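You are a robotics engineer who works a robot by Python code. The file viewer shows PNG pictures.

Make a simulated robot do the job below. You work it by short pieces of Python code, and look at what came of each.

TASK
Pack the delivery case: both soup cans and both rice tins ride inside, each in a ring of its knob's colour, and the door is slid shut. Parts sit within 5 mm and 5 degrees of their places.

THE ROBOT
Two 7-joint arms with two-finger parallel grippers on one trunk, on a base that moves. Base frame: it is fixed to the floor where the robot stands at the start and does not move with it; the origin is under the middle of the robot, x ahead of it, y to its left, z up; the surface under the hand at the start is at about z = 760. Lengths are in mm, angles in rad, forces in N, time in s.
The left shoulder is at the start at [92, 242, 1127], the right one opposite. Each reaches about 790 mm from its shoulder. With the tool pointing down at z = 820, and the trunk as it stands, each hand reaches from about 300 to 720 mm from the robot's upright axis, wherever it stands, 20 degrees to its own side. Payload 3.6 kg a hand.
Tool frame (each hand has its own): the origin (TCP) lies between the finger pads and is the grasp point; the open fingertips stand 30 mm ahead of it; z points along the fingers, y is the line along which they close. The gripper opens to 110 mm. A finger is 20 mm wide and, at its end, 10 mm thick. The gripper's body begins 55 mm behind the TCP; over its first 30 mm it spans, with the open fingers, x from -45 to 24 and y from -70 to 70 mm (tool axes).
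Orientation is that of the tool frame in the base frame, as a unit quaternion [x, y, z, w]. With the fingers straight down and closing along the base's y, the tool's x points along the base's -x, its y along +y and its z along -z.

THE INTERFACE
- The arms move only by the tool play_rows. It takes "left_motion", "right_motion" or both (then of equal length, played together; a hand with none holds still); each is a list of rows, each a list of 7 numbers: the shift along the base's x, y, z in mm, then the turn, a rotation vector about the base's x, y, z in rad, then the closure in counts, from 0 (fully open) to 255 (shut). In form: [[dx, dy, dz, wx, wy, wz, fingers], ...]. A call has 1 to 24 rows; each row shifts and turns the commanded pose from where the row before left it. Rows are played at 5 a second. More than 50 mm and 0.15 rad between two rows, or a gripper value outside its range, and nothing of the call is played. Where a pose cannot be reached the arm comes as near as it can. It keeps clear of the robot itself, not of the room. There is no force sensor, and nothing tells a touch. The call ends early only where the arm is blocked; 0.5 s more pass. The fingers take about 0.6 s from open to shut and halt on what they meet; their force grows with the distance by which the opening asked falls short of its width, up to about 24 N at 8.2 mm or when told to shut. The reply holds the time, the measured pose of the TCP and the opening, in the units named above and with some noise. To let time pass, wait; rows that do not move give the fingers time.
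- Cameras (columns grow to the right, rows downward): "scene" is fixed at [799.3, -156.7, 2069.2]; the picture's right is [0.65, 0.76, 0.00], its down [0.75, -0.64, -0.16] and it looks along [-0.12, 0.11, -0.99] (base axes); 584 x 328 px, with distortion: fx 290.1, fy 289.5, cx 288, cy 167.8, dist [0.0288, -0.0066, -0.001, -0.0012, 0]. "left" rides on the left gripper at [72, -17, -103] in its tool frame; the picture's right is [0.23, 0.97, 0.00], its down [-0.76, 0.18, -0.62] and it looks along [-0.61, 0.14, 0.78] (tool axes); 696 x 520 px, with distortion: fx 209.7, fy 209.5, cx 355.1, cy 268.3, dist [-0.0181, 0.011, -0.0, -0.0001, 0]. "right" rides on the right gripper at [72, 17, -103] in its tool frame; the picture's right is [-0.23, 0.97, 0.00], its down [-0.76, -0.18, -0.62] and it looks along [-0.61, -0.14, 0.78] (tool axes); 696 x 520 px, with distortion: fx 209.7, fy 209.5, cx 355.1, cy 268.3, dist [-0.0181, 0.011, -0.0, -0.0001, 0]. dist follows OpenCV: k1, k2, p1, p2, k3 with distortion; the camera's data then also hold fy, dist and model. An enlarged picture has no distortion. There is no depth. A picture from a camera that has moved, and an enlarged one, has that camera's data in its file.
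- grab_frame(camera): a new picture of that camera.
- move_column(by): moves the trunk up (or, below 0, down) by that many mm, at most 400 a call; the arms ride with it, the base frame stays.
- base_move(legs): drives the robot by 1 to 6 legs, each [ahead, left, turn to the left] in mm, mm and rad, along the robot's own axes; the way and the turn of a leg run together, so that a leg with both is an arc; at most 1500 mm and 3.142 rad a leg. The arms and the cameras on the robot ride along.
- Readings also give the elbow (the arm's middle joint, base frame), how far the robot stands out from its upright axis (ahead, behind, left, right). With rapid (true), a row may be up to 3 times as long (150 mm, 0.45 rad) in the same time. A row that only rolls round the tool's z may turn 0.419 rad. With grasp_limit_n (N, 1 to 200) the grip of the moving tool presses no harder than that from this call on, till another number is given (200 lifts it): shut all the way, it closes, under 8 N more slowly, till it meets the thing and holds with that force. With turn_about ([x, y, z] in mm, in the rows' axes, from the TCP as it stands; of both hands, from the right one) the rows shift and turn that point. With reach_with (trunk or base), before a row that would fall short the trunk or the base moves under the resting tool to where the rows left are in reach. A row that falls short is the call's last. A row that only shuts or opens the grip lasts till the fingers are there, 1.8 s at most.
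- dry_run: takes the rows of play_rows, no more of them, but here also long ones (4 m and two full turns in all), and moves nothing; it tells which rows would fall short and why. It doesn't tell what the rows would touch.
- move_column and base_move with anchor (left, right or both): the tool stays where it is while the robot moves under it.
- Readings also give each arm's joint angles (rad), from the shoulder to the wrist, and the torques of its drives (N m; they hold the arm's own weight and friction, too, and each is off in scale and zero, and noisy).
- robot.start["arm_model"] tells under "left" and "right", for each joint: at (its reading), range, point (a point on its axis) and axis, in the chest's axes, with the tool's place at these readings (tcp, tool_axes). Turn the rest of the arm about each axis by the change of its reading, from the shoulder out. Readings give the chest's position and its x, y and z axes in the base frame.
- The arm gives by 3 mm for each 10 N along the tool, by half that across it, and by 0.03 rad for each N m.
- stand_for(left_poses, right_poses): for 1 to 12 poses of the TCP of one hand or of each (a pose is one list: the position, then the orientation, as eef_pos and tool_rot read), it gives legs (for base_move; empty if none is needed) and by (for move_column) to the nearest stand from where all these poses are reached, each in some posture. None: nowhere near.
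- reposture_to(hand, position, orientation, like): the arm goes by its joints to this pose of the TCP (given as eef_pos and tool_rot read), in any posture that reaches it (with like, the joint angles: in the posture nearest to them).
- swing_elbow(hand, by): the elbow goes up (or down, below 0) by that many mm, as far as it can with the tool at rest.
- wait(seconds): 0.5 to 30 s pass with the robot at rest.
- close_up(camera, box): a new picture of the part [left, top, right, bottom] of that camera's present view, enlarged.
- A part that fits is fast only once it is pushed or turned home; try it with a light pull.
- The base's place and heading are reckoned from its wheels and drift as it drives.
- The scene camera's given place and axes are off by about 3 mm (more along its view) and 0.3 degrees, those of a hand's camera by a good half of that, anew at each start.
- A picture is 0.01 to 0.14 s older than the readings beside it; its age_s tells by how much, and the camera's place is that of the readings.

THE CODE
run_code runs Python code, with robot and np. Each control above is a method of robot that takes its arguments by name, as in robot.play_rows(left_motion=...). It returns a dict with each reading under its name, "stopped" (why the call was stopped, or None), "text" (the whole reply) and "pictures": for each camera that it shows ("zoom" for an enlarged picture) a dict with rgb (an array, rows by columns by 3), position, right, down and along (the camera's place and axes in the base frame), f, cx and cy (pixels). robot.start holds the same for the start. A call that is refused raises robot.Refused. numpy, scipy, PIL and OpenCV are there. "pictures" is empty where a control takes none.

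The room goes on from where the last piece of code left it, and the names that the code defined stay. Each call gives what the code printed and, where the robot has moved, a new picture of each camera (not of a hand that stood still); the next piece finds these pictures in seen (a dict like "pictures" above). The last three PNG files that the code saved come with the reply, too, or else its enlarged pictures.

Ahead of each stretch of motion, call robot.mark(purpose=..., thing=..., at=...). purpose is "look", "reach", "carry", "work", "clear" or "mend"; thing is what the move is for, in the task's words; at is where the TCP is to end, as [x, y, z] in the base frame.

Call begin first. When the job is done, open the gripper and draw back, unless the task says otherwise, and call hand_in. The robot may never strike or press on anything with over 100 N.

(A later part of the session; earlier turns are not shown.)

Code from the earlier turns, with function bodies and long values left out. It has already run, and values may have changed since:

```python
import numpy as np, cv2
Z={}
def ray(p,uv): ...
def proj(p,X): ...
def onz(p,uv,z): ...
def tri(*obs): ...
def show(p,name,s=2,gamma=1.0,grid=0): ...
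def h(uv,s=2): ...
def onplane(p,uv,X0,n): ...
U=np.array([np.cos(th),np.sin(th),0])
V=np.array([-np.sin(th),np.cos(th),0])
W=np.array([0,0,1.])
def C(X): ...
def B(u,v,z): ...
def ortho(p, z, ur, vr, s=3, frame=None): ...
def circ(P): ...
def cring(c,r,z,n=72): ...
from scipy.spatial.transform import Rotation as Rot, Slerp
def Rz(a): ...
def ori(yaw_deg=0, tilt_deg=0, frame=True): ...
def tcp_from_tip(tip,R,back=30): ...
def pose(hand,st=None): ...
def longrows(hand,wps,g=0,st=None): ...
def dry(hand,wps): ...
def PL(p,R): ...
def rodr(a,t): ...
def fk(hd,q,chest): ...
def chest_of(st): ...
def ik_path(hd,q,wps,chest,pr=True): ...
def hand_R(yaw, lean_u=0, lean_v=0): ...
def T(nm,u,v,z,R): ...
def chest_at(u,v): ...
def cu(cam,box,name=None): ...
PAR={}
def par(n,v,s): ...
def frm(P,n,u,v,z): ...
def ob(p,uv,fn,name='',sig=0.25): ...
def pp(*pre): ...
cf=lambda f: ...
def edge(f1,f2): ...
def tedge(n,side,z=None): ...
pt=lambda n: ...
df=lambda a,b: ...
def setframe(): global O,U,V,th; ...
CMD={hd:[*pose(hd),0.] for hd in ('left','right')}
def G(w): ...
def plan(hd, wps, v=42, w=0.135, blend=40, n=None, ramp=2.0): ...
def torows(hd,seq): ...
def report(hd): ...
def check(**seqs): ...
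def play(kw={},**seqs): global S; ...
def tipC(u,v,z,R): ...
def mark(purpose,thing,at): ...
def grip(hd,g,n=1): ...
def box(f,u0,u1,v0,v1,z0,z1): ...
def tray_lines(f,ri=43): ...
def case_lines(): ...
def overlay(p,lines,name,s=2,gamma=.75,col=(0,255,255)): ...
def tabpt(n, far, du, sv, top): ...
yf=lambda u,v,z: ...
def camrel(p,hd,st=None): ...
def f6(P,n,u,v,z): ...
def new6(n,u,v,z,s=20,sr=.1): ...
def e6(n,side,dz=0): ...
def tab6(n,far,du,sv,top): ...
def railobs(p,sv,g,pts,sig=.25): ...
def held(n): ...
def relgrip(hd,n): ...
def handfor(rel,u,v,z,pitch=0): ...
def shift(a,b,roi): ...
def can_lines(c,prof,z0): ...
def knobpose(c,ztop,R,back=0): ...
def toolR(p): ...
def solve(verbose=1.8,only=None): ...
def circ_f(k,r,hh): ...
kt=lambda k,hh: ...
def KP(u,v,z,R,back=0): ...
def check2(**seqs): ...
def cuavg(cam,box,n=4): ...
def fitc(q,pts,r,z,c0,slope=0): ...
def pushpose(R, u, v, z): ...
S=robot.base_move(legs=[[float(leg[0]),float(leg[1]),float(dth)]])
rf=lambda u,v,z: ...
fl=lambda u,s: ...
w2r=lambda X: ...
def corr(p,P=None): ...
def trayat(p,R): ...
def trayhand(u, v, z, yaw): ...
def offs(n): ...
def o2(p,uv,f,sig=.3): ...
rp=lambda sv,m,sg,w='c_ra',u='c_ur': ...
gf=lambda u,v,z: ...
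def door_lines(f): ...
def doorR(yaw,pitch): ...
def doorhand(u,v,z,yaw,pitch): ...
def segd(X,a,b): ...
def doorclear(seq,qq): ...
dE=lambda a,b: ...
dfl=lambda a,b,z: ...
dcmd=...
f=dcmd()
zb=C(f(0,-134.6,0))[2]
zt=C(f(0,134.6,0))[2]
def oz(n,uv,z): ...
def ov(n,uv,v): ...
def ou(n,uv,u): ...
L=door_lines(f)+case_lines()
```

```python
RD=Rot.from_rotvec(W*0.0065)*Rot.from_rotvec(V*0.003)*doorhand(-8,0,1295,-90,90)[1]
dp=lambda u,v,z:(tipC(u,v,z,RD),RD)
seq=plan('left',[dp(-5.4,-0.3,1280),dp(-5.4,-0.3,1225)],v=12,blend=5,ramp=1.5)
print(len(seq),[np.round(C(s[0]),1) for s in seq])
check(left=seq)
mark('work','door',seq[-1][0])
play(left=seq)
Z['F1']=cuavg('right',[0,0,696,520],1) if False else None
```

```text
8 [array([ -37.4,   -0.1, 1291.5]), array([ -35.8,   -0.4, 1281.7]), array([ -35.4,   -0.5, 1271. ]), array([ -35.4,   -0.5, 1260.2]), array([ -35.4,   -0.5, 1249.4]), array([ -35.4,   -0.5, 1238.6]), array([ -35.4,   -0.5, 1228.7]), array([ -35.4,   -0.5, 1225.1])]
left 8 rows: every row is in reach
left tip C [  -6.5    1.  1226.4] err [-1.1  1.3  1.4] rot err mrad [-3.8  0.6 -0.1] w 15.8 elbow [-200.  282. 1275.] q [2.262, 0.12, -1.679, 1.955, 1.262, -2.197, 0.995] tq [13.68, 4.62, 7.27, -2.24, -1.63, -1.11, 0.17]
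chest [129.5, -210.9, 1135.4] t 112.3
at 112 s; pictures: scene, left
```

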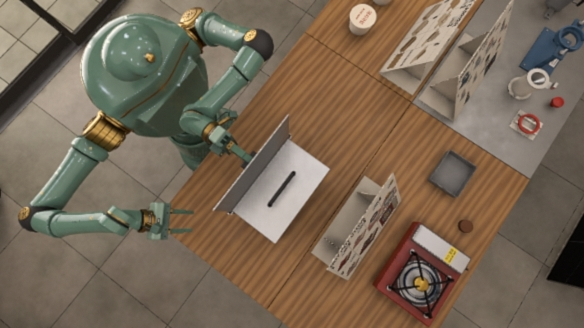

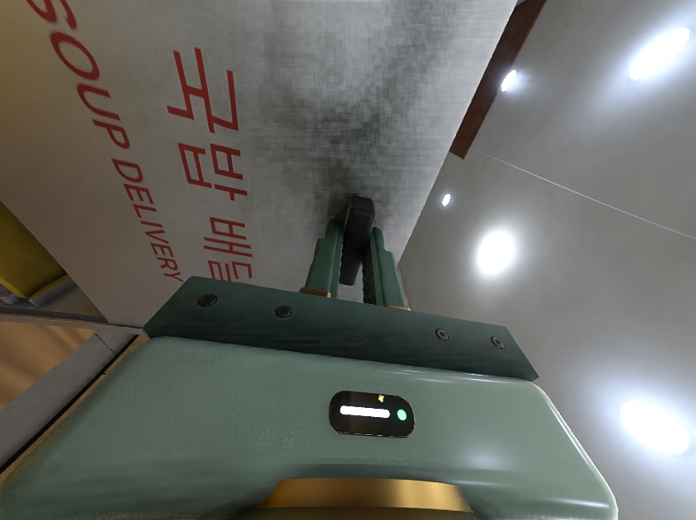

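```python
p=robot.grab_frame(camera='right')['pictures']['right']; p['cam']='right'; p['stand']=1
show(p,'a.png',2,.8)
q=corr(p)
def boxat(q,X,w):
    c=proj(q,X)[0]; hh=w*520/696
    x0=min(max(c[0]-w/2,0),696-w); y0=min(max(c[1]-hh/2,0),520-hh)
    return [int(x0),int(y0),int(x0+w),int(y0+hh)]
b1=boxat(q,B(-3,-160,1015),116); b2=boxat(q,B(-3,160,1015),100); print(b1,b2)
Z['F1']=cuavg('right',b1,3); Z['F2']=cuavg('right',b2,3)
show(Z['F1'],'b.png',2,.8); show(Z['F2'],'c.png',2,.8)
```

```text
[246, 103, 362, 190] [52, 33, 152, 108]
at 112 s; pictures: a.png, b.png, c.png
```

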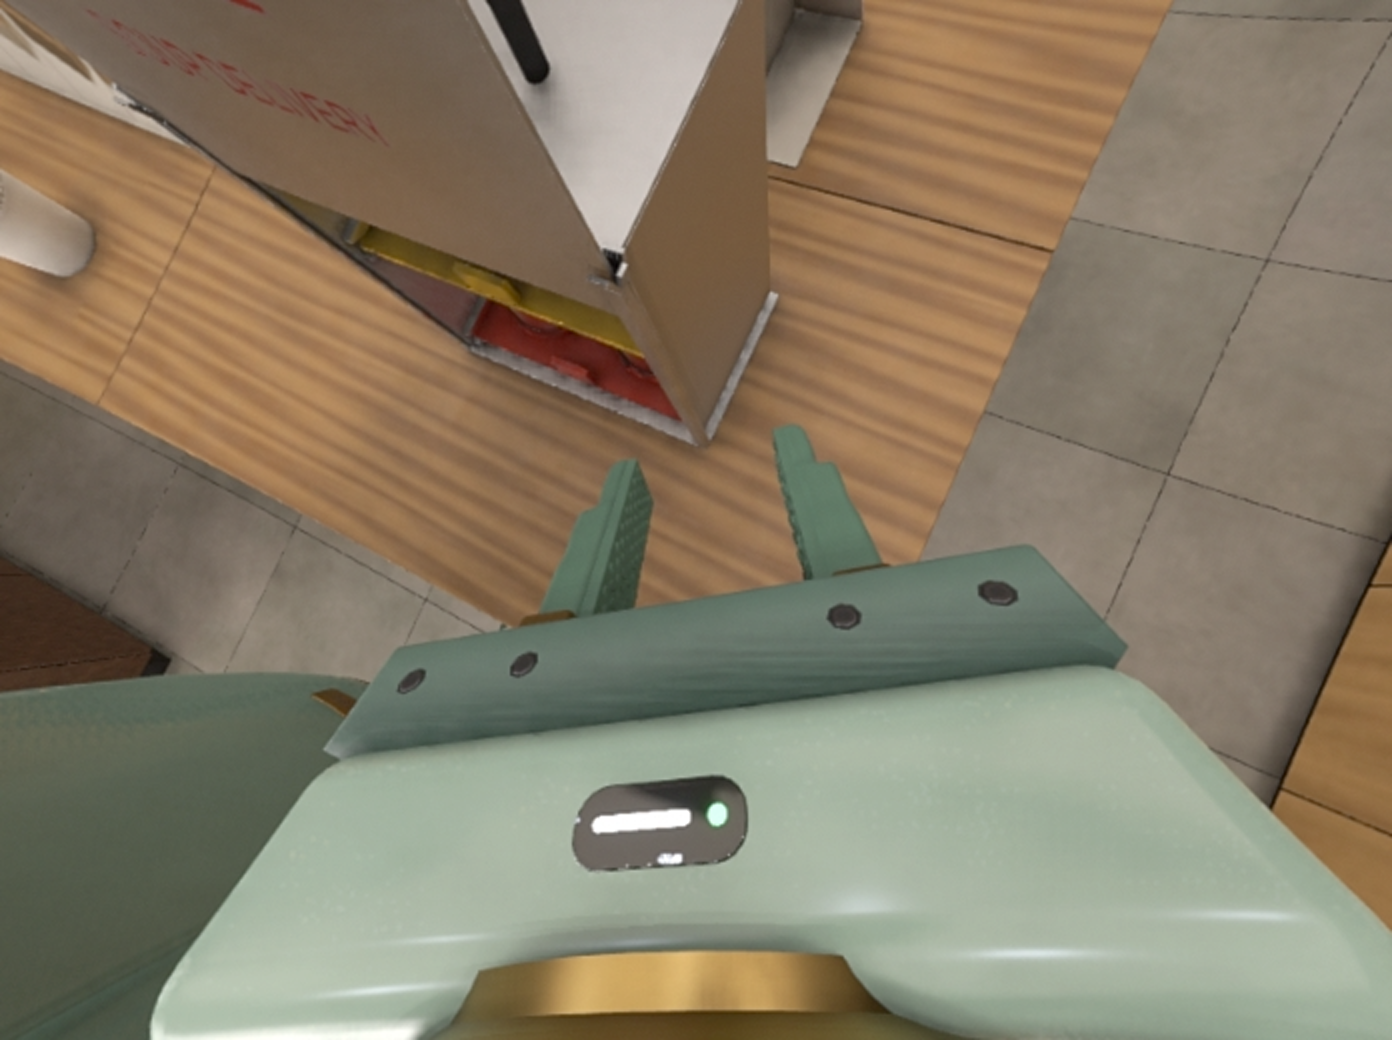

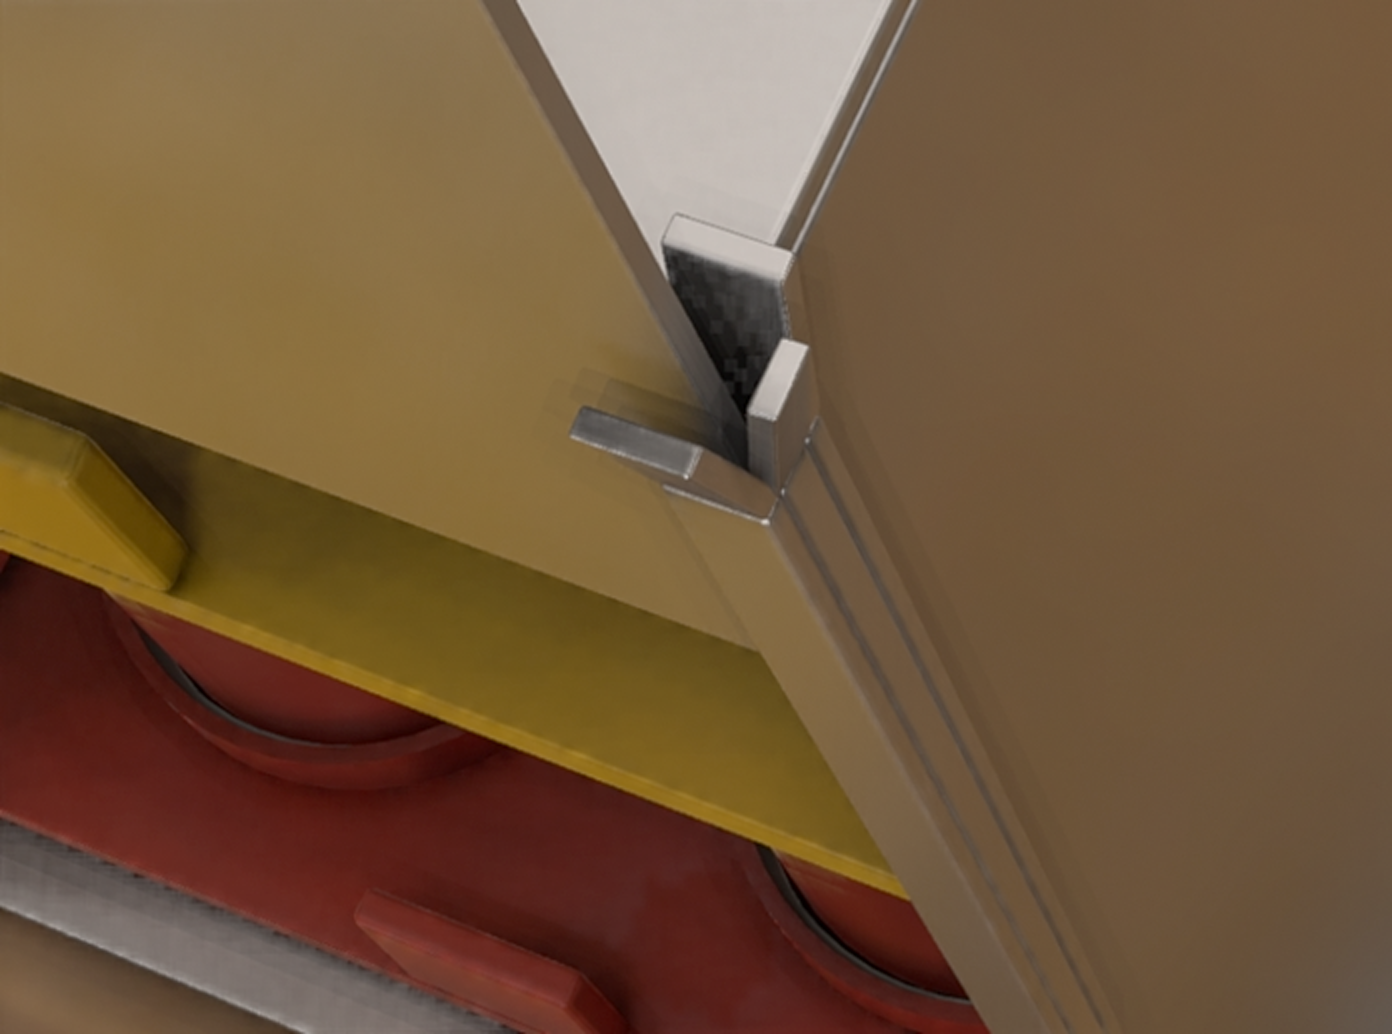

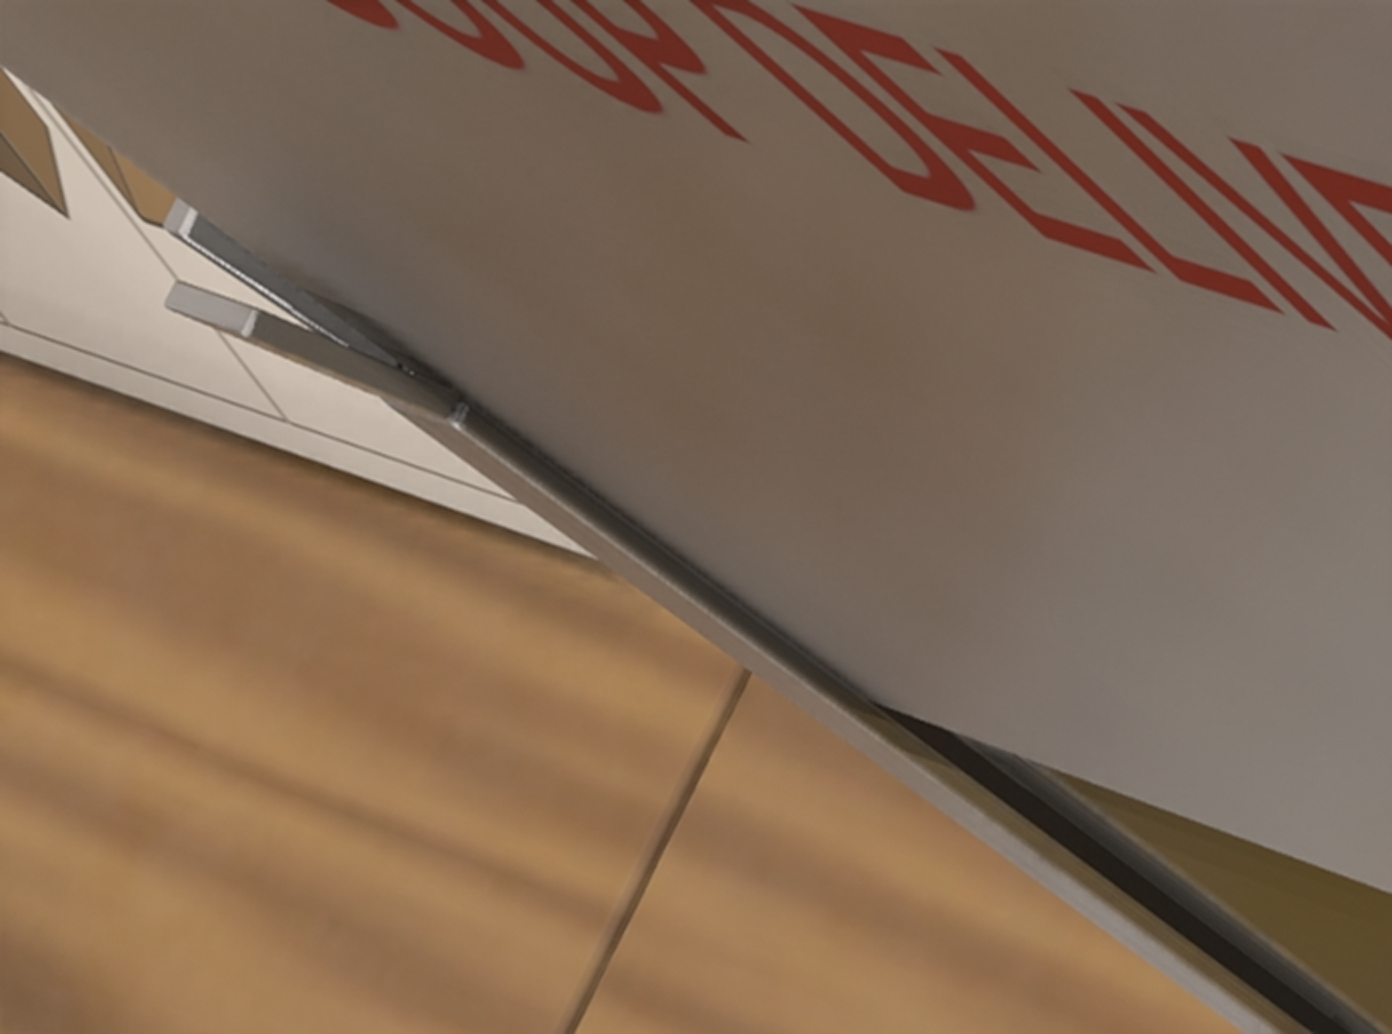

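```python
zs=[1218,1203,1182,1158,1134,1110,1086,1062,1040,1022,1009,1001,996,993]
seq=[(*dp(-5.4,-0.3,z),255.) for z in zs]
r=robot.dry_run(left_motion=torows('left',seq)); print(r['text'][:400])
```

```text
every row is in reach
at 112 s; pictures: scene
```

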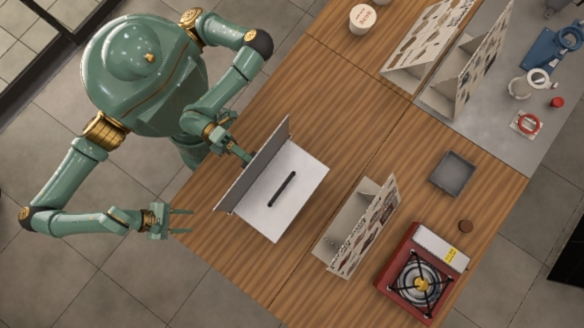

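```python
mark('work','door',seq[-1][0])
play(left=seq)
p=robot.grab_frame(camera='right')['pictures']['right']; p['cam']='right'; p['stand']=1
q=corr(p)
show(p,'a.png',2,.8)
Z['G1']=cuavg('right',b1,3); b3=boxat(q,B(-3,0,765),140); Z['G2']=cuavg('right',b3,3)
L=door_lines(dcmd())
overlay(Z['G1'],L,'b.png'); show(Z['G2'],'c.png',2,.8)
```

```text
left tip C [ -6.5   1.2 992.7] err [-1.1  1.5 -0.4] rot err mrad [-2.2 -4.3  0.8] w 15.8 elbow [-163.  243. 1137.] q [1.859, -0.028, -2.089, 1.908, 1.028, -2.429, 1.484] tq [14.57, 1.88, 6.41, 0.76, -1.31, -0.92, 0.33]
chest [130.3, -210.5, 1130.6] t 115.5
at 116 s; pictures: scene, left, a.png, b.png, c.png
```

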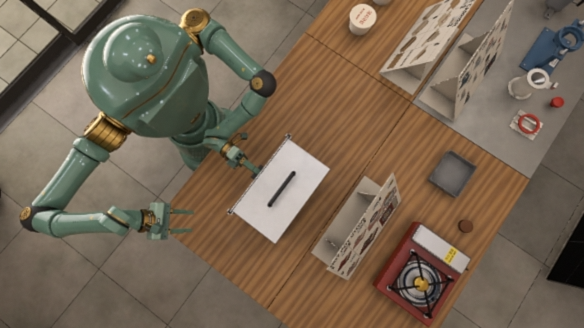

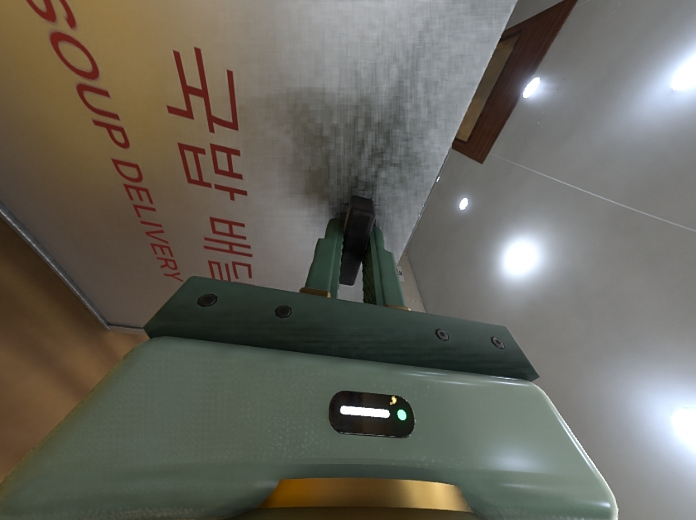

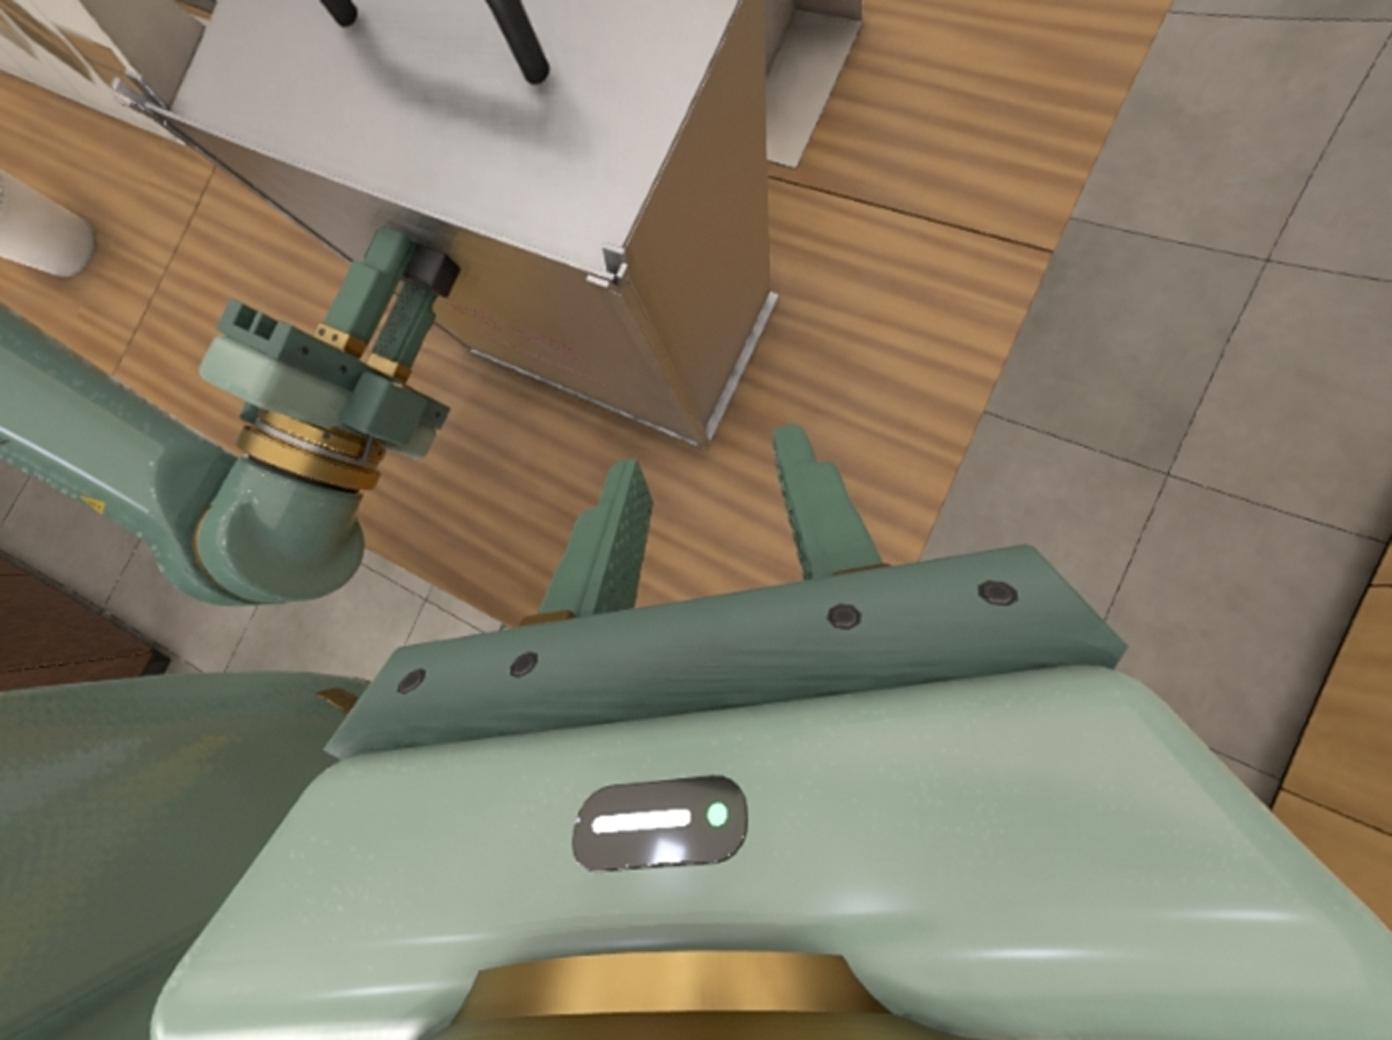

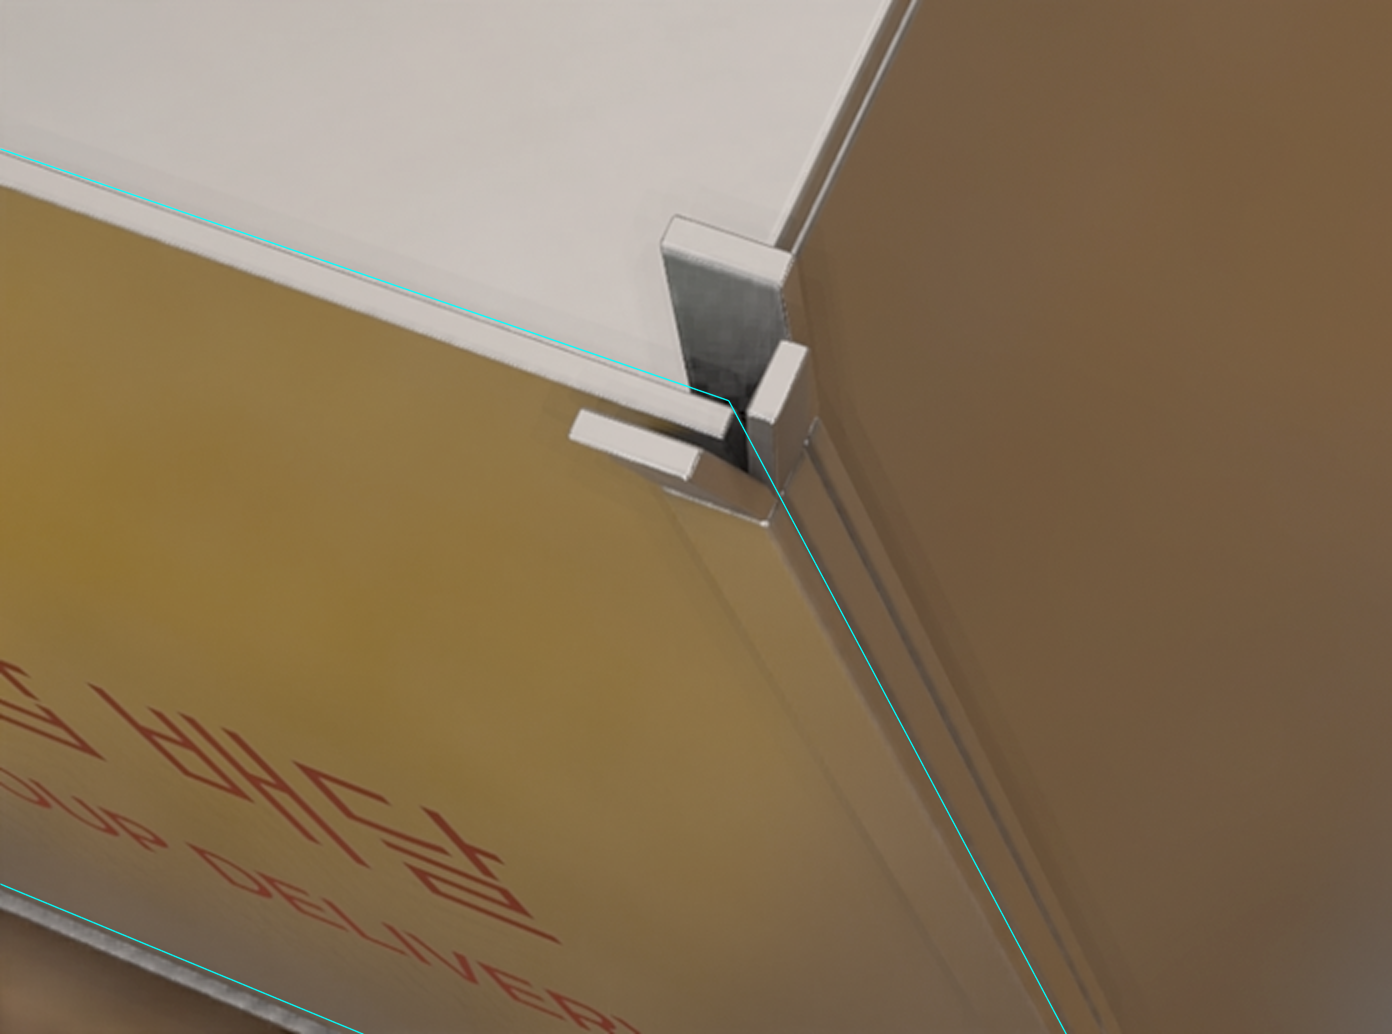

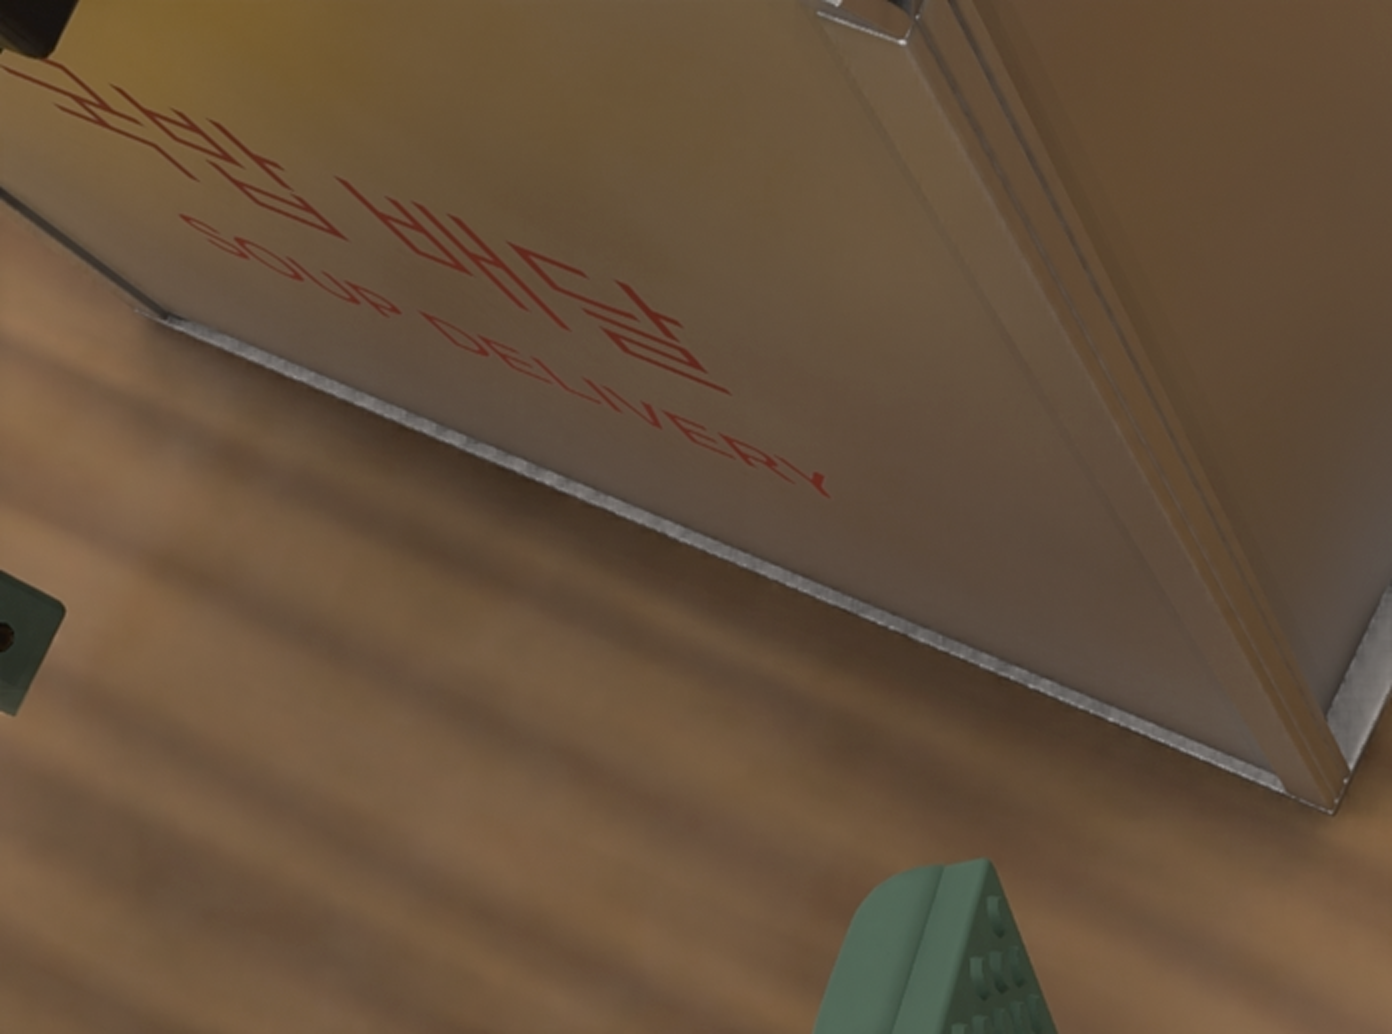

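```python
print('door top corner on v=-170.8/-172:',ov('G1',(722,437),-171.5),ov('G1',(735,408),-171.5))
print('door top on u=-4.5',ou('G1',(722,437),-4.5),ou('G1',(2,186),-4.5))
print('strip top',ou('G1',(766,523),-8.1),ou('G1',(665,489),-8.1))
print('G2 door bottom',oz('G2',(1283,780),764.3),oz('G2',(185,319),764.3),'floor front',oz('G2',(1283,793),764.3),oz('G2',(185,331),764.3))
g=G(55)
seq=[(*dp(-5.4,-0.3,993),g)]+[(*dp(u,v,z),g) for u,v,z in [(-9,0,993),(-22,0,993),(-42,2,995),(-63,8,1000),(-80,16,1008),(-90,22,1014),(-93,24,1016)]]
r=robot.dry_run(left_motion=torows('left',seq)); print(r['text'][:400]); print(g)
print({k:S[k] for k in S if 'stand' in k or 'base' in k or 'out' in k})
```

```text
door top corner on v=-170.8/-172: [  -3.9 -171.5 1033.8] [  -1.2 -171.5 1033.9]
door top on u=-4.5 [  -4.5 -172.3 1034.9] [  -4.5  -94.7 1033.9]
strip top [  -8.1 -176.7 1030.8] [  -8.1 -166.2 1030.4]
G2 door bottom [  -4.5 -161.9  764.3] [ -5.4 159.1 764.3] floor front [  -7.3 -163.3  764.3] [ -8.2 157.5 764.3]
left hand would fall short: row 7, 8 (row 7: the arm would meet the robot's body; short by 12.0 mm and 0.0 rad; the last pose is in reach with the trunk moved by 50.0 mm; with reach_with the robot looks for a place from which the rows are in reach)
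127.5
{"left joints allow a turn about the tool's z of": [4.712, -3.316], 'stands out': [562.0, 295.0, 304.0, 618.0]}
at 116 s; pictures: scene
```

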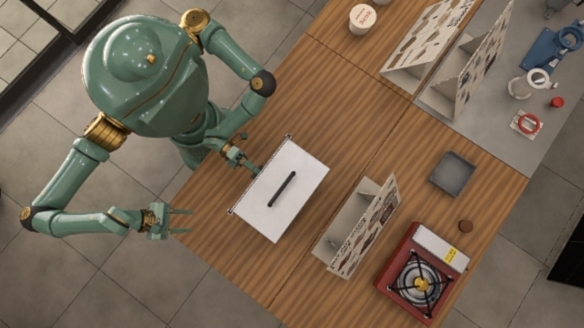

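```python
def dpy(u,v,z,a):
    R=Rot.from_rotvec(W*a)*RD; return (tipC(u,v,z,R),R)
seq=[(*dpy(-5.4,-0.3,993,0),G(50))]+[(*dpy(u,v,z,a),G(w)) for u,v,z,a,w in [(-10,0,993,0,62),(-24,1,993,-0.01,75),(-44,8,994,-.05,90),(-66,24,997,-.13,105),(-86,48,1002,-.23,110),(-102,74,1007,-.33,110),(-112,93,1011,-.40,110),(-115,100,1012,-.42,110)]]
r=robot.dry_run(left_motion=torows('left',seq)); print(r['text'][:400]); print([round(s[2]) for s in seq])
print(np.round(np.array(torows('left',seq)),2))
```

```text
left hand would fall short: row 8, 9 (row 8: joint 4 at its end (1 is at the shoulder); short by 24.0 mm and 0.07 rad; the last pose is in reach with the trunk moved by 50.0 mm; with reach_with the robot looks for a place from which the rows are in reach)
[139, 111, 81, 46, 12, 0, 0, 0, 0]
[[  0.    0.    0.    0.    0.    0.  139. ]
 [ -4.5  -0.7   0.    0.    0.    0.  111. ]
 [-13.9  -1.8   0.    0.    0.   -0.   81. ]
 [-21.3   3.6   1.    0.   -0.   -0.   46. ]
 [-25.3  13.2   3.   -0.    0.   -0.1  12. ]
 [-24.9  22.1   5.   -0.    0.   -0.1   0. ]
 [-21.1  24.9   5.    0.    0.   -0.1   0. ]
 [-13.6  18.4   4.    0.   -0.   -0.1   0. ]
 [ -4.3   6.8   1.    0.   -0.   -0.    0. ]]
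at 116 s; pictures: scene
```

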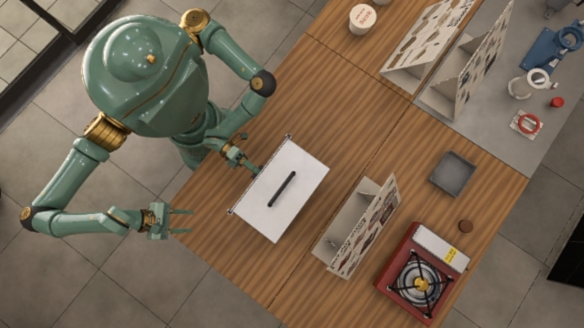

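```python
def mk(u,v,z,a,pt=0):
    out=[(*dpy(-5.4,-0.3,993,0),G(50))]
    for s,w in [(.04,62),(.16,75),(.35,90),(.57,105),(.77,110),(.92,110),(1,110)]:
        k=max(0,(s-.16)/.84)**1.3
        R=Rot.from_rotvec(W*a*k)*Rot.from_rotvec(V*pt*k)*RD
        out.append((tipC(-5.4+(u+5.4)*s,v*k,993+(z-993)*k,R),R,G(w)))
    return out
for e in [(-110,40,993,-.2,0),(-110,50,960,-.2,0),(-110,0,993,-.25,0),(-110,-20,993,-.35,0),(-110,20,1040,0,.3),(-110,60,993,0,0),(-100,30,993,-.15,0),(-120,-30,1060,0,0),(-120,0,993,0,.4)]:
    try:
        r=robot.dry_run(left_motion=torows('left',mk(*e))); print(e,r['text'][:170])
    except Exception as x: print(e,x)
```

```text
(-110, 40, 993, -0.2, 0) left hand would fall short: row 7, 8 (row 7: the arm would meet the robot's body; short by 16.0 mm and 0.035 rad; the last pose is in reach with the trunk moved by 50.0 m
(-110, 50, 960, -0.2, 0) left hand would fall short: row 7, 8 (row 7: the arm would meet the robot's body; short by 4.0 mm and 0.0 rad; the last pose is in reach with the trunk moved by 50.0 mm; 
(-110, 0, 993, -0.25, 0) left hand would fall short: row 7, 8 (row 7: the arm would meet the robot's body; short by 15.0 mm and 0.052 rad; the last pose is in reach with the trunk moved by 50.0 m
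(-110, -20, 993, -0.35, 0) left hand would fall short: row 7, 8 (row 7: the arm would meet the robot's body; short by 7.0 mm and 0.035 rad; the last pose is in reach with the trunk moved by 50.0 mm
(-110, 20, 1040, 0, 0.3) left hand would fall short: row 7, 8 (row 7: the arm would meet the robot's body; short by 11.0 mm and 0.035 rad; the last pose is in reach with the trunk moved by -50.0 
(-110, 60, 993, 0, 0) left hand would fall short: row 6, 7, 8 (row 6: the arm would meet the robot's body; short by 4.0 mm and 0.0 rad; the last pose is in reach with the trunk moved by 100.0 
(-100, 30, 993, -0.15, 0) left hand would fall short: row 7, 8 (row 7: the arm would meet the robot's body; short by 8.0 mm and 0.017 rad; the last pose is in reach with the trunk moved by 50.0 mm
(-120, -30, 1060, 0, 0) left hand would fall short: row 6, 7, 8 (row 6: the arm would meet the robot's body; short by 11.0 mm and 0.0 rad; the last pose is in reach with the trunk moved by 150.0
(-120, 0, 993, 0, 0.4) left hand would fall short: row 6, 7, 8 (row 6: the arm would meet the robot's body; short by 4.0 mm and 0.017 rad; the last pose is in reach with the trunk moved by -100
at 116 s; pictures: scene
```

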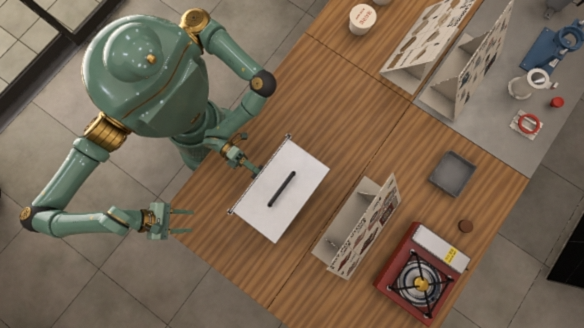

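```python
for e in [(-100,75,1000,-.33,0),(-105,85,960,-.33,0),(-110,90,940,-.35,0),(-105,110,950,-.3,0),(-105,70,950,-.3,0),(-100,90,970,-.25,0),(-115,90,920,-.35,0),(-115,100,940,-.3,-.2),(-110,100,930,-.2,.2)]:
    try:
        r=robot.dry_run(left_motion=torows('left',mk(*e))); print(e,r['text'][:150])
    except Exception as x: print(e,x)
```

```text
(-100, 75, 1000, -0.33, 0) every row is in reach
(-105, 85, 960, -0.33, 0) every row is in reach
(-110, 90, 940, -0.35, 0) every row is in reach
(-105, 110, 950, -0.3, 0) every row is in reach
(-105, 70, 950, -0.3, 0) every row is in reach
(-100, 90, 970, -0.25, 0) every row is in reach
(-115, 90, 920, -0.35, 0) every row is in reach
(-115, 100, 940, -0.3, -0.2) every row is in reach
(-110, 100, 930, -0.2, 0.2) every row is in reach
at 116 s; pictures: scene
```

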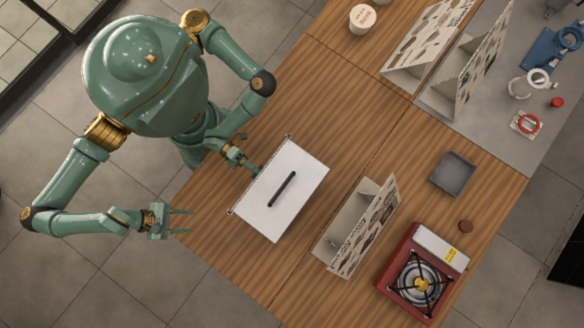

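```python
seq=mk(-108,100,950,-.33,0)
r=robot.dry_run(left_motion=torows('left',seq)); print(r['text'][:150])
if 'every row' in r['text']:
    mark('clear','door',seq[-1][0])
    play(left=seq)
    Z['H1']=cuavg('right',b1,3); Z['H2']=cuavg('right',b2,3); Z['H3']=cuavg('scene',[180,105,320,225],4)
    show(Z['H1'],'a.png',2,.8); show(Z['H2'],'b.png',2,.8); show(Z['H3'],'c.png',2,.9)
    for roi in [(320,160,440,300),(470,140,550,220)]: print(shift(Z['A3'],Z['H3'],roi))
```

```text
every row is in reach
left tip C [-108.6  101.1  950.8] err [-0.6  1.2  0.8] rot err mrad [-3.1  2.2 -1.7] w 109.5 elbow [-178.  367. 1109.] q [1.792, 0.358, -2.44, 2.447, 0.429, -2.447, 1.508] tq [11.12, 1.72, 4.33, 3.13, -0.72, -0.86, 0.21]
chest [129.2, -210.3, 1133.4] t 118.0
((0.02933004333969791, 0.00662622919230671), 0.9269156840112475)
((0.14394330608047312, 0.07002162408500112), 0.9113032405078411)
at 118 s; pictures: scene, left, a.png, b.png, c.png
```

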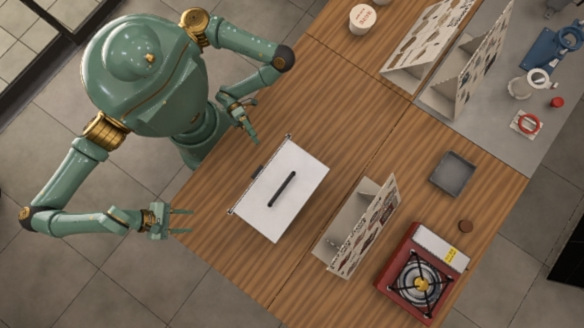

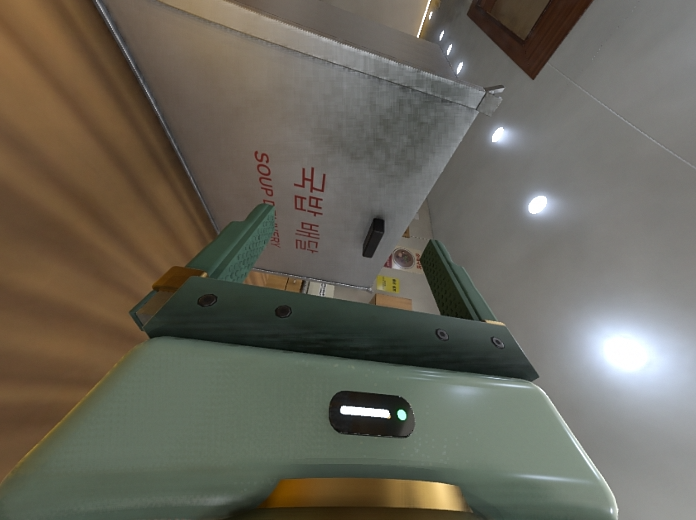

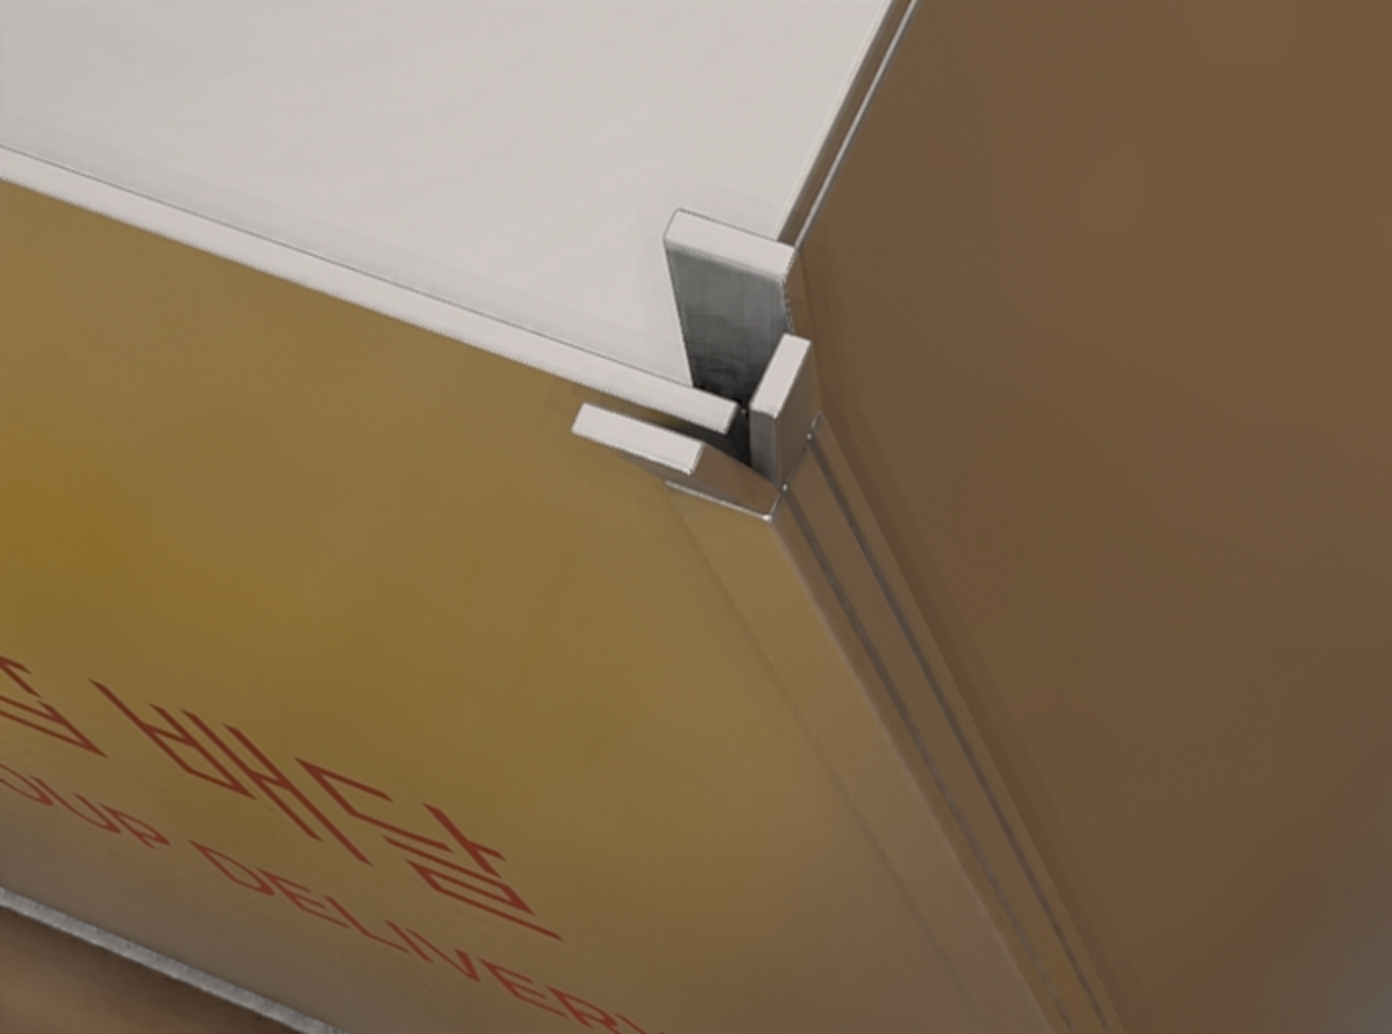

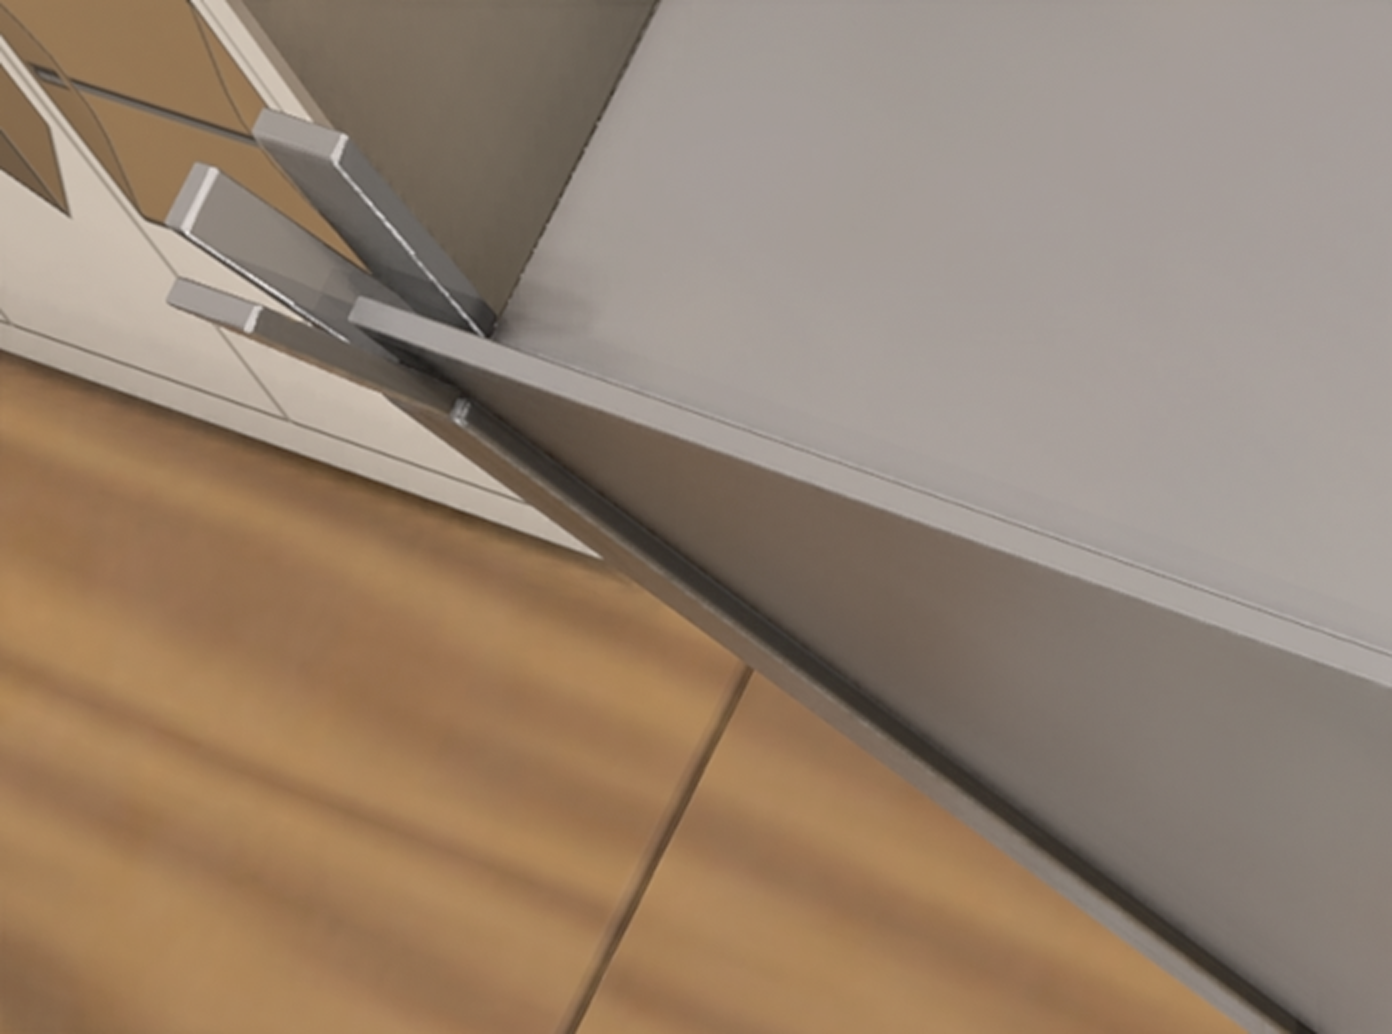

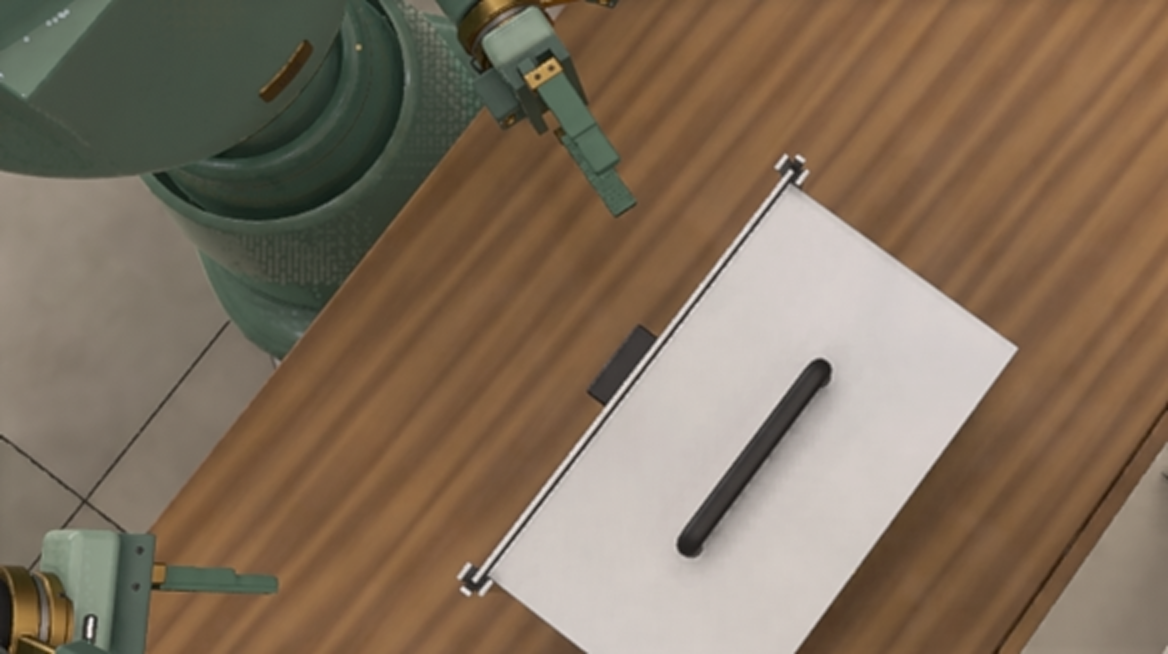

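```python
Z['H4']=cuavg('left',[70,0,210,105],3); Z['H5']=cuavg('left',[150,130,290,235],3)
show(Z['H4'],'a.png',2,.7); show(Z['H5'],'b.png',2,.7)
s0=robot.start['pictures']['scene']['rgb']; s1=robot.grab_frame(camera='scene')['pictures']['scene']['rgb']
show(np.vstack([s0,s1]),'c.png',2,1)
```

```text
at 118 s; pictures: a.png, b.png, c.png
```

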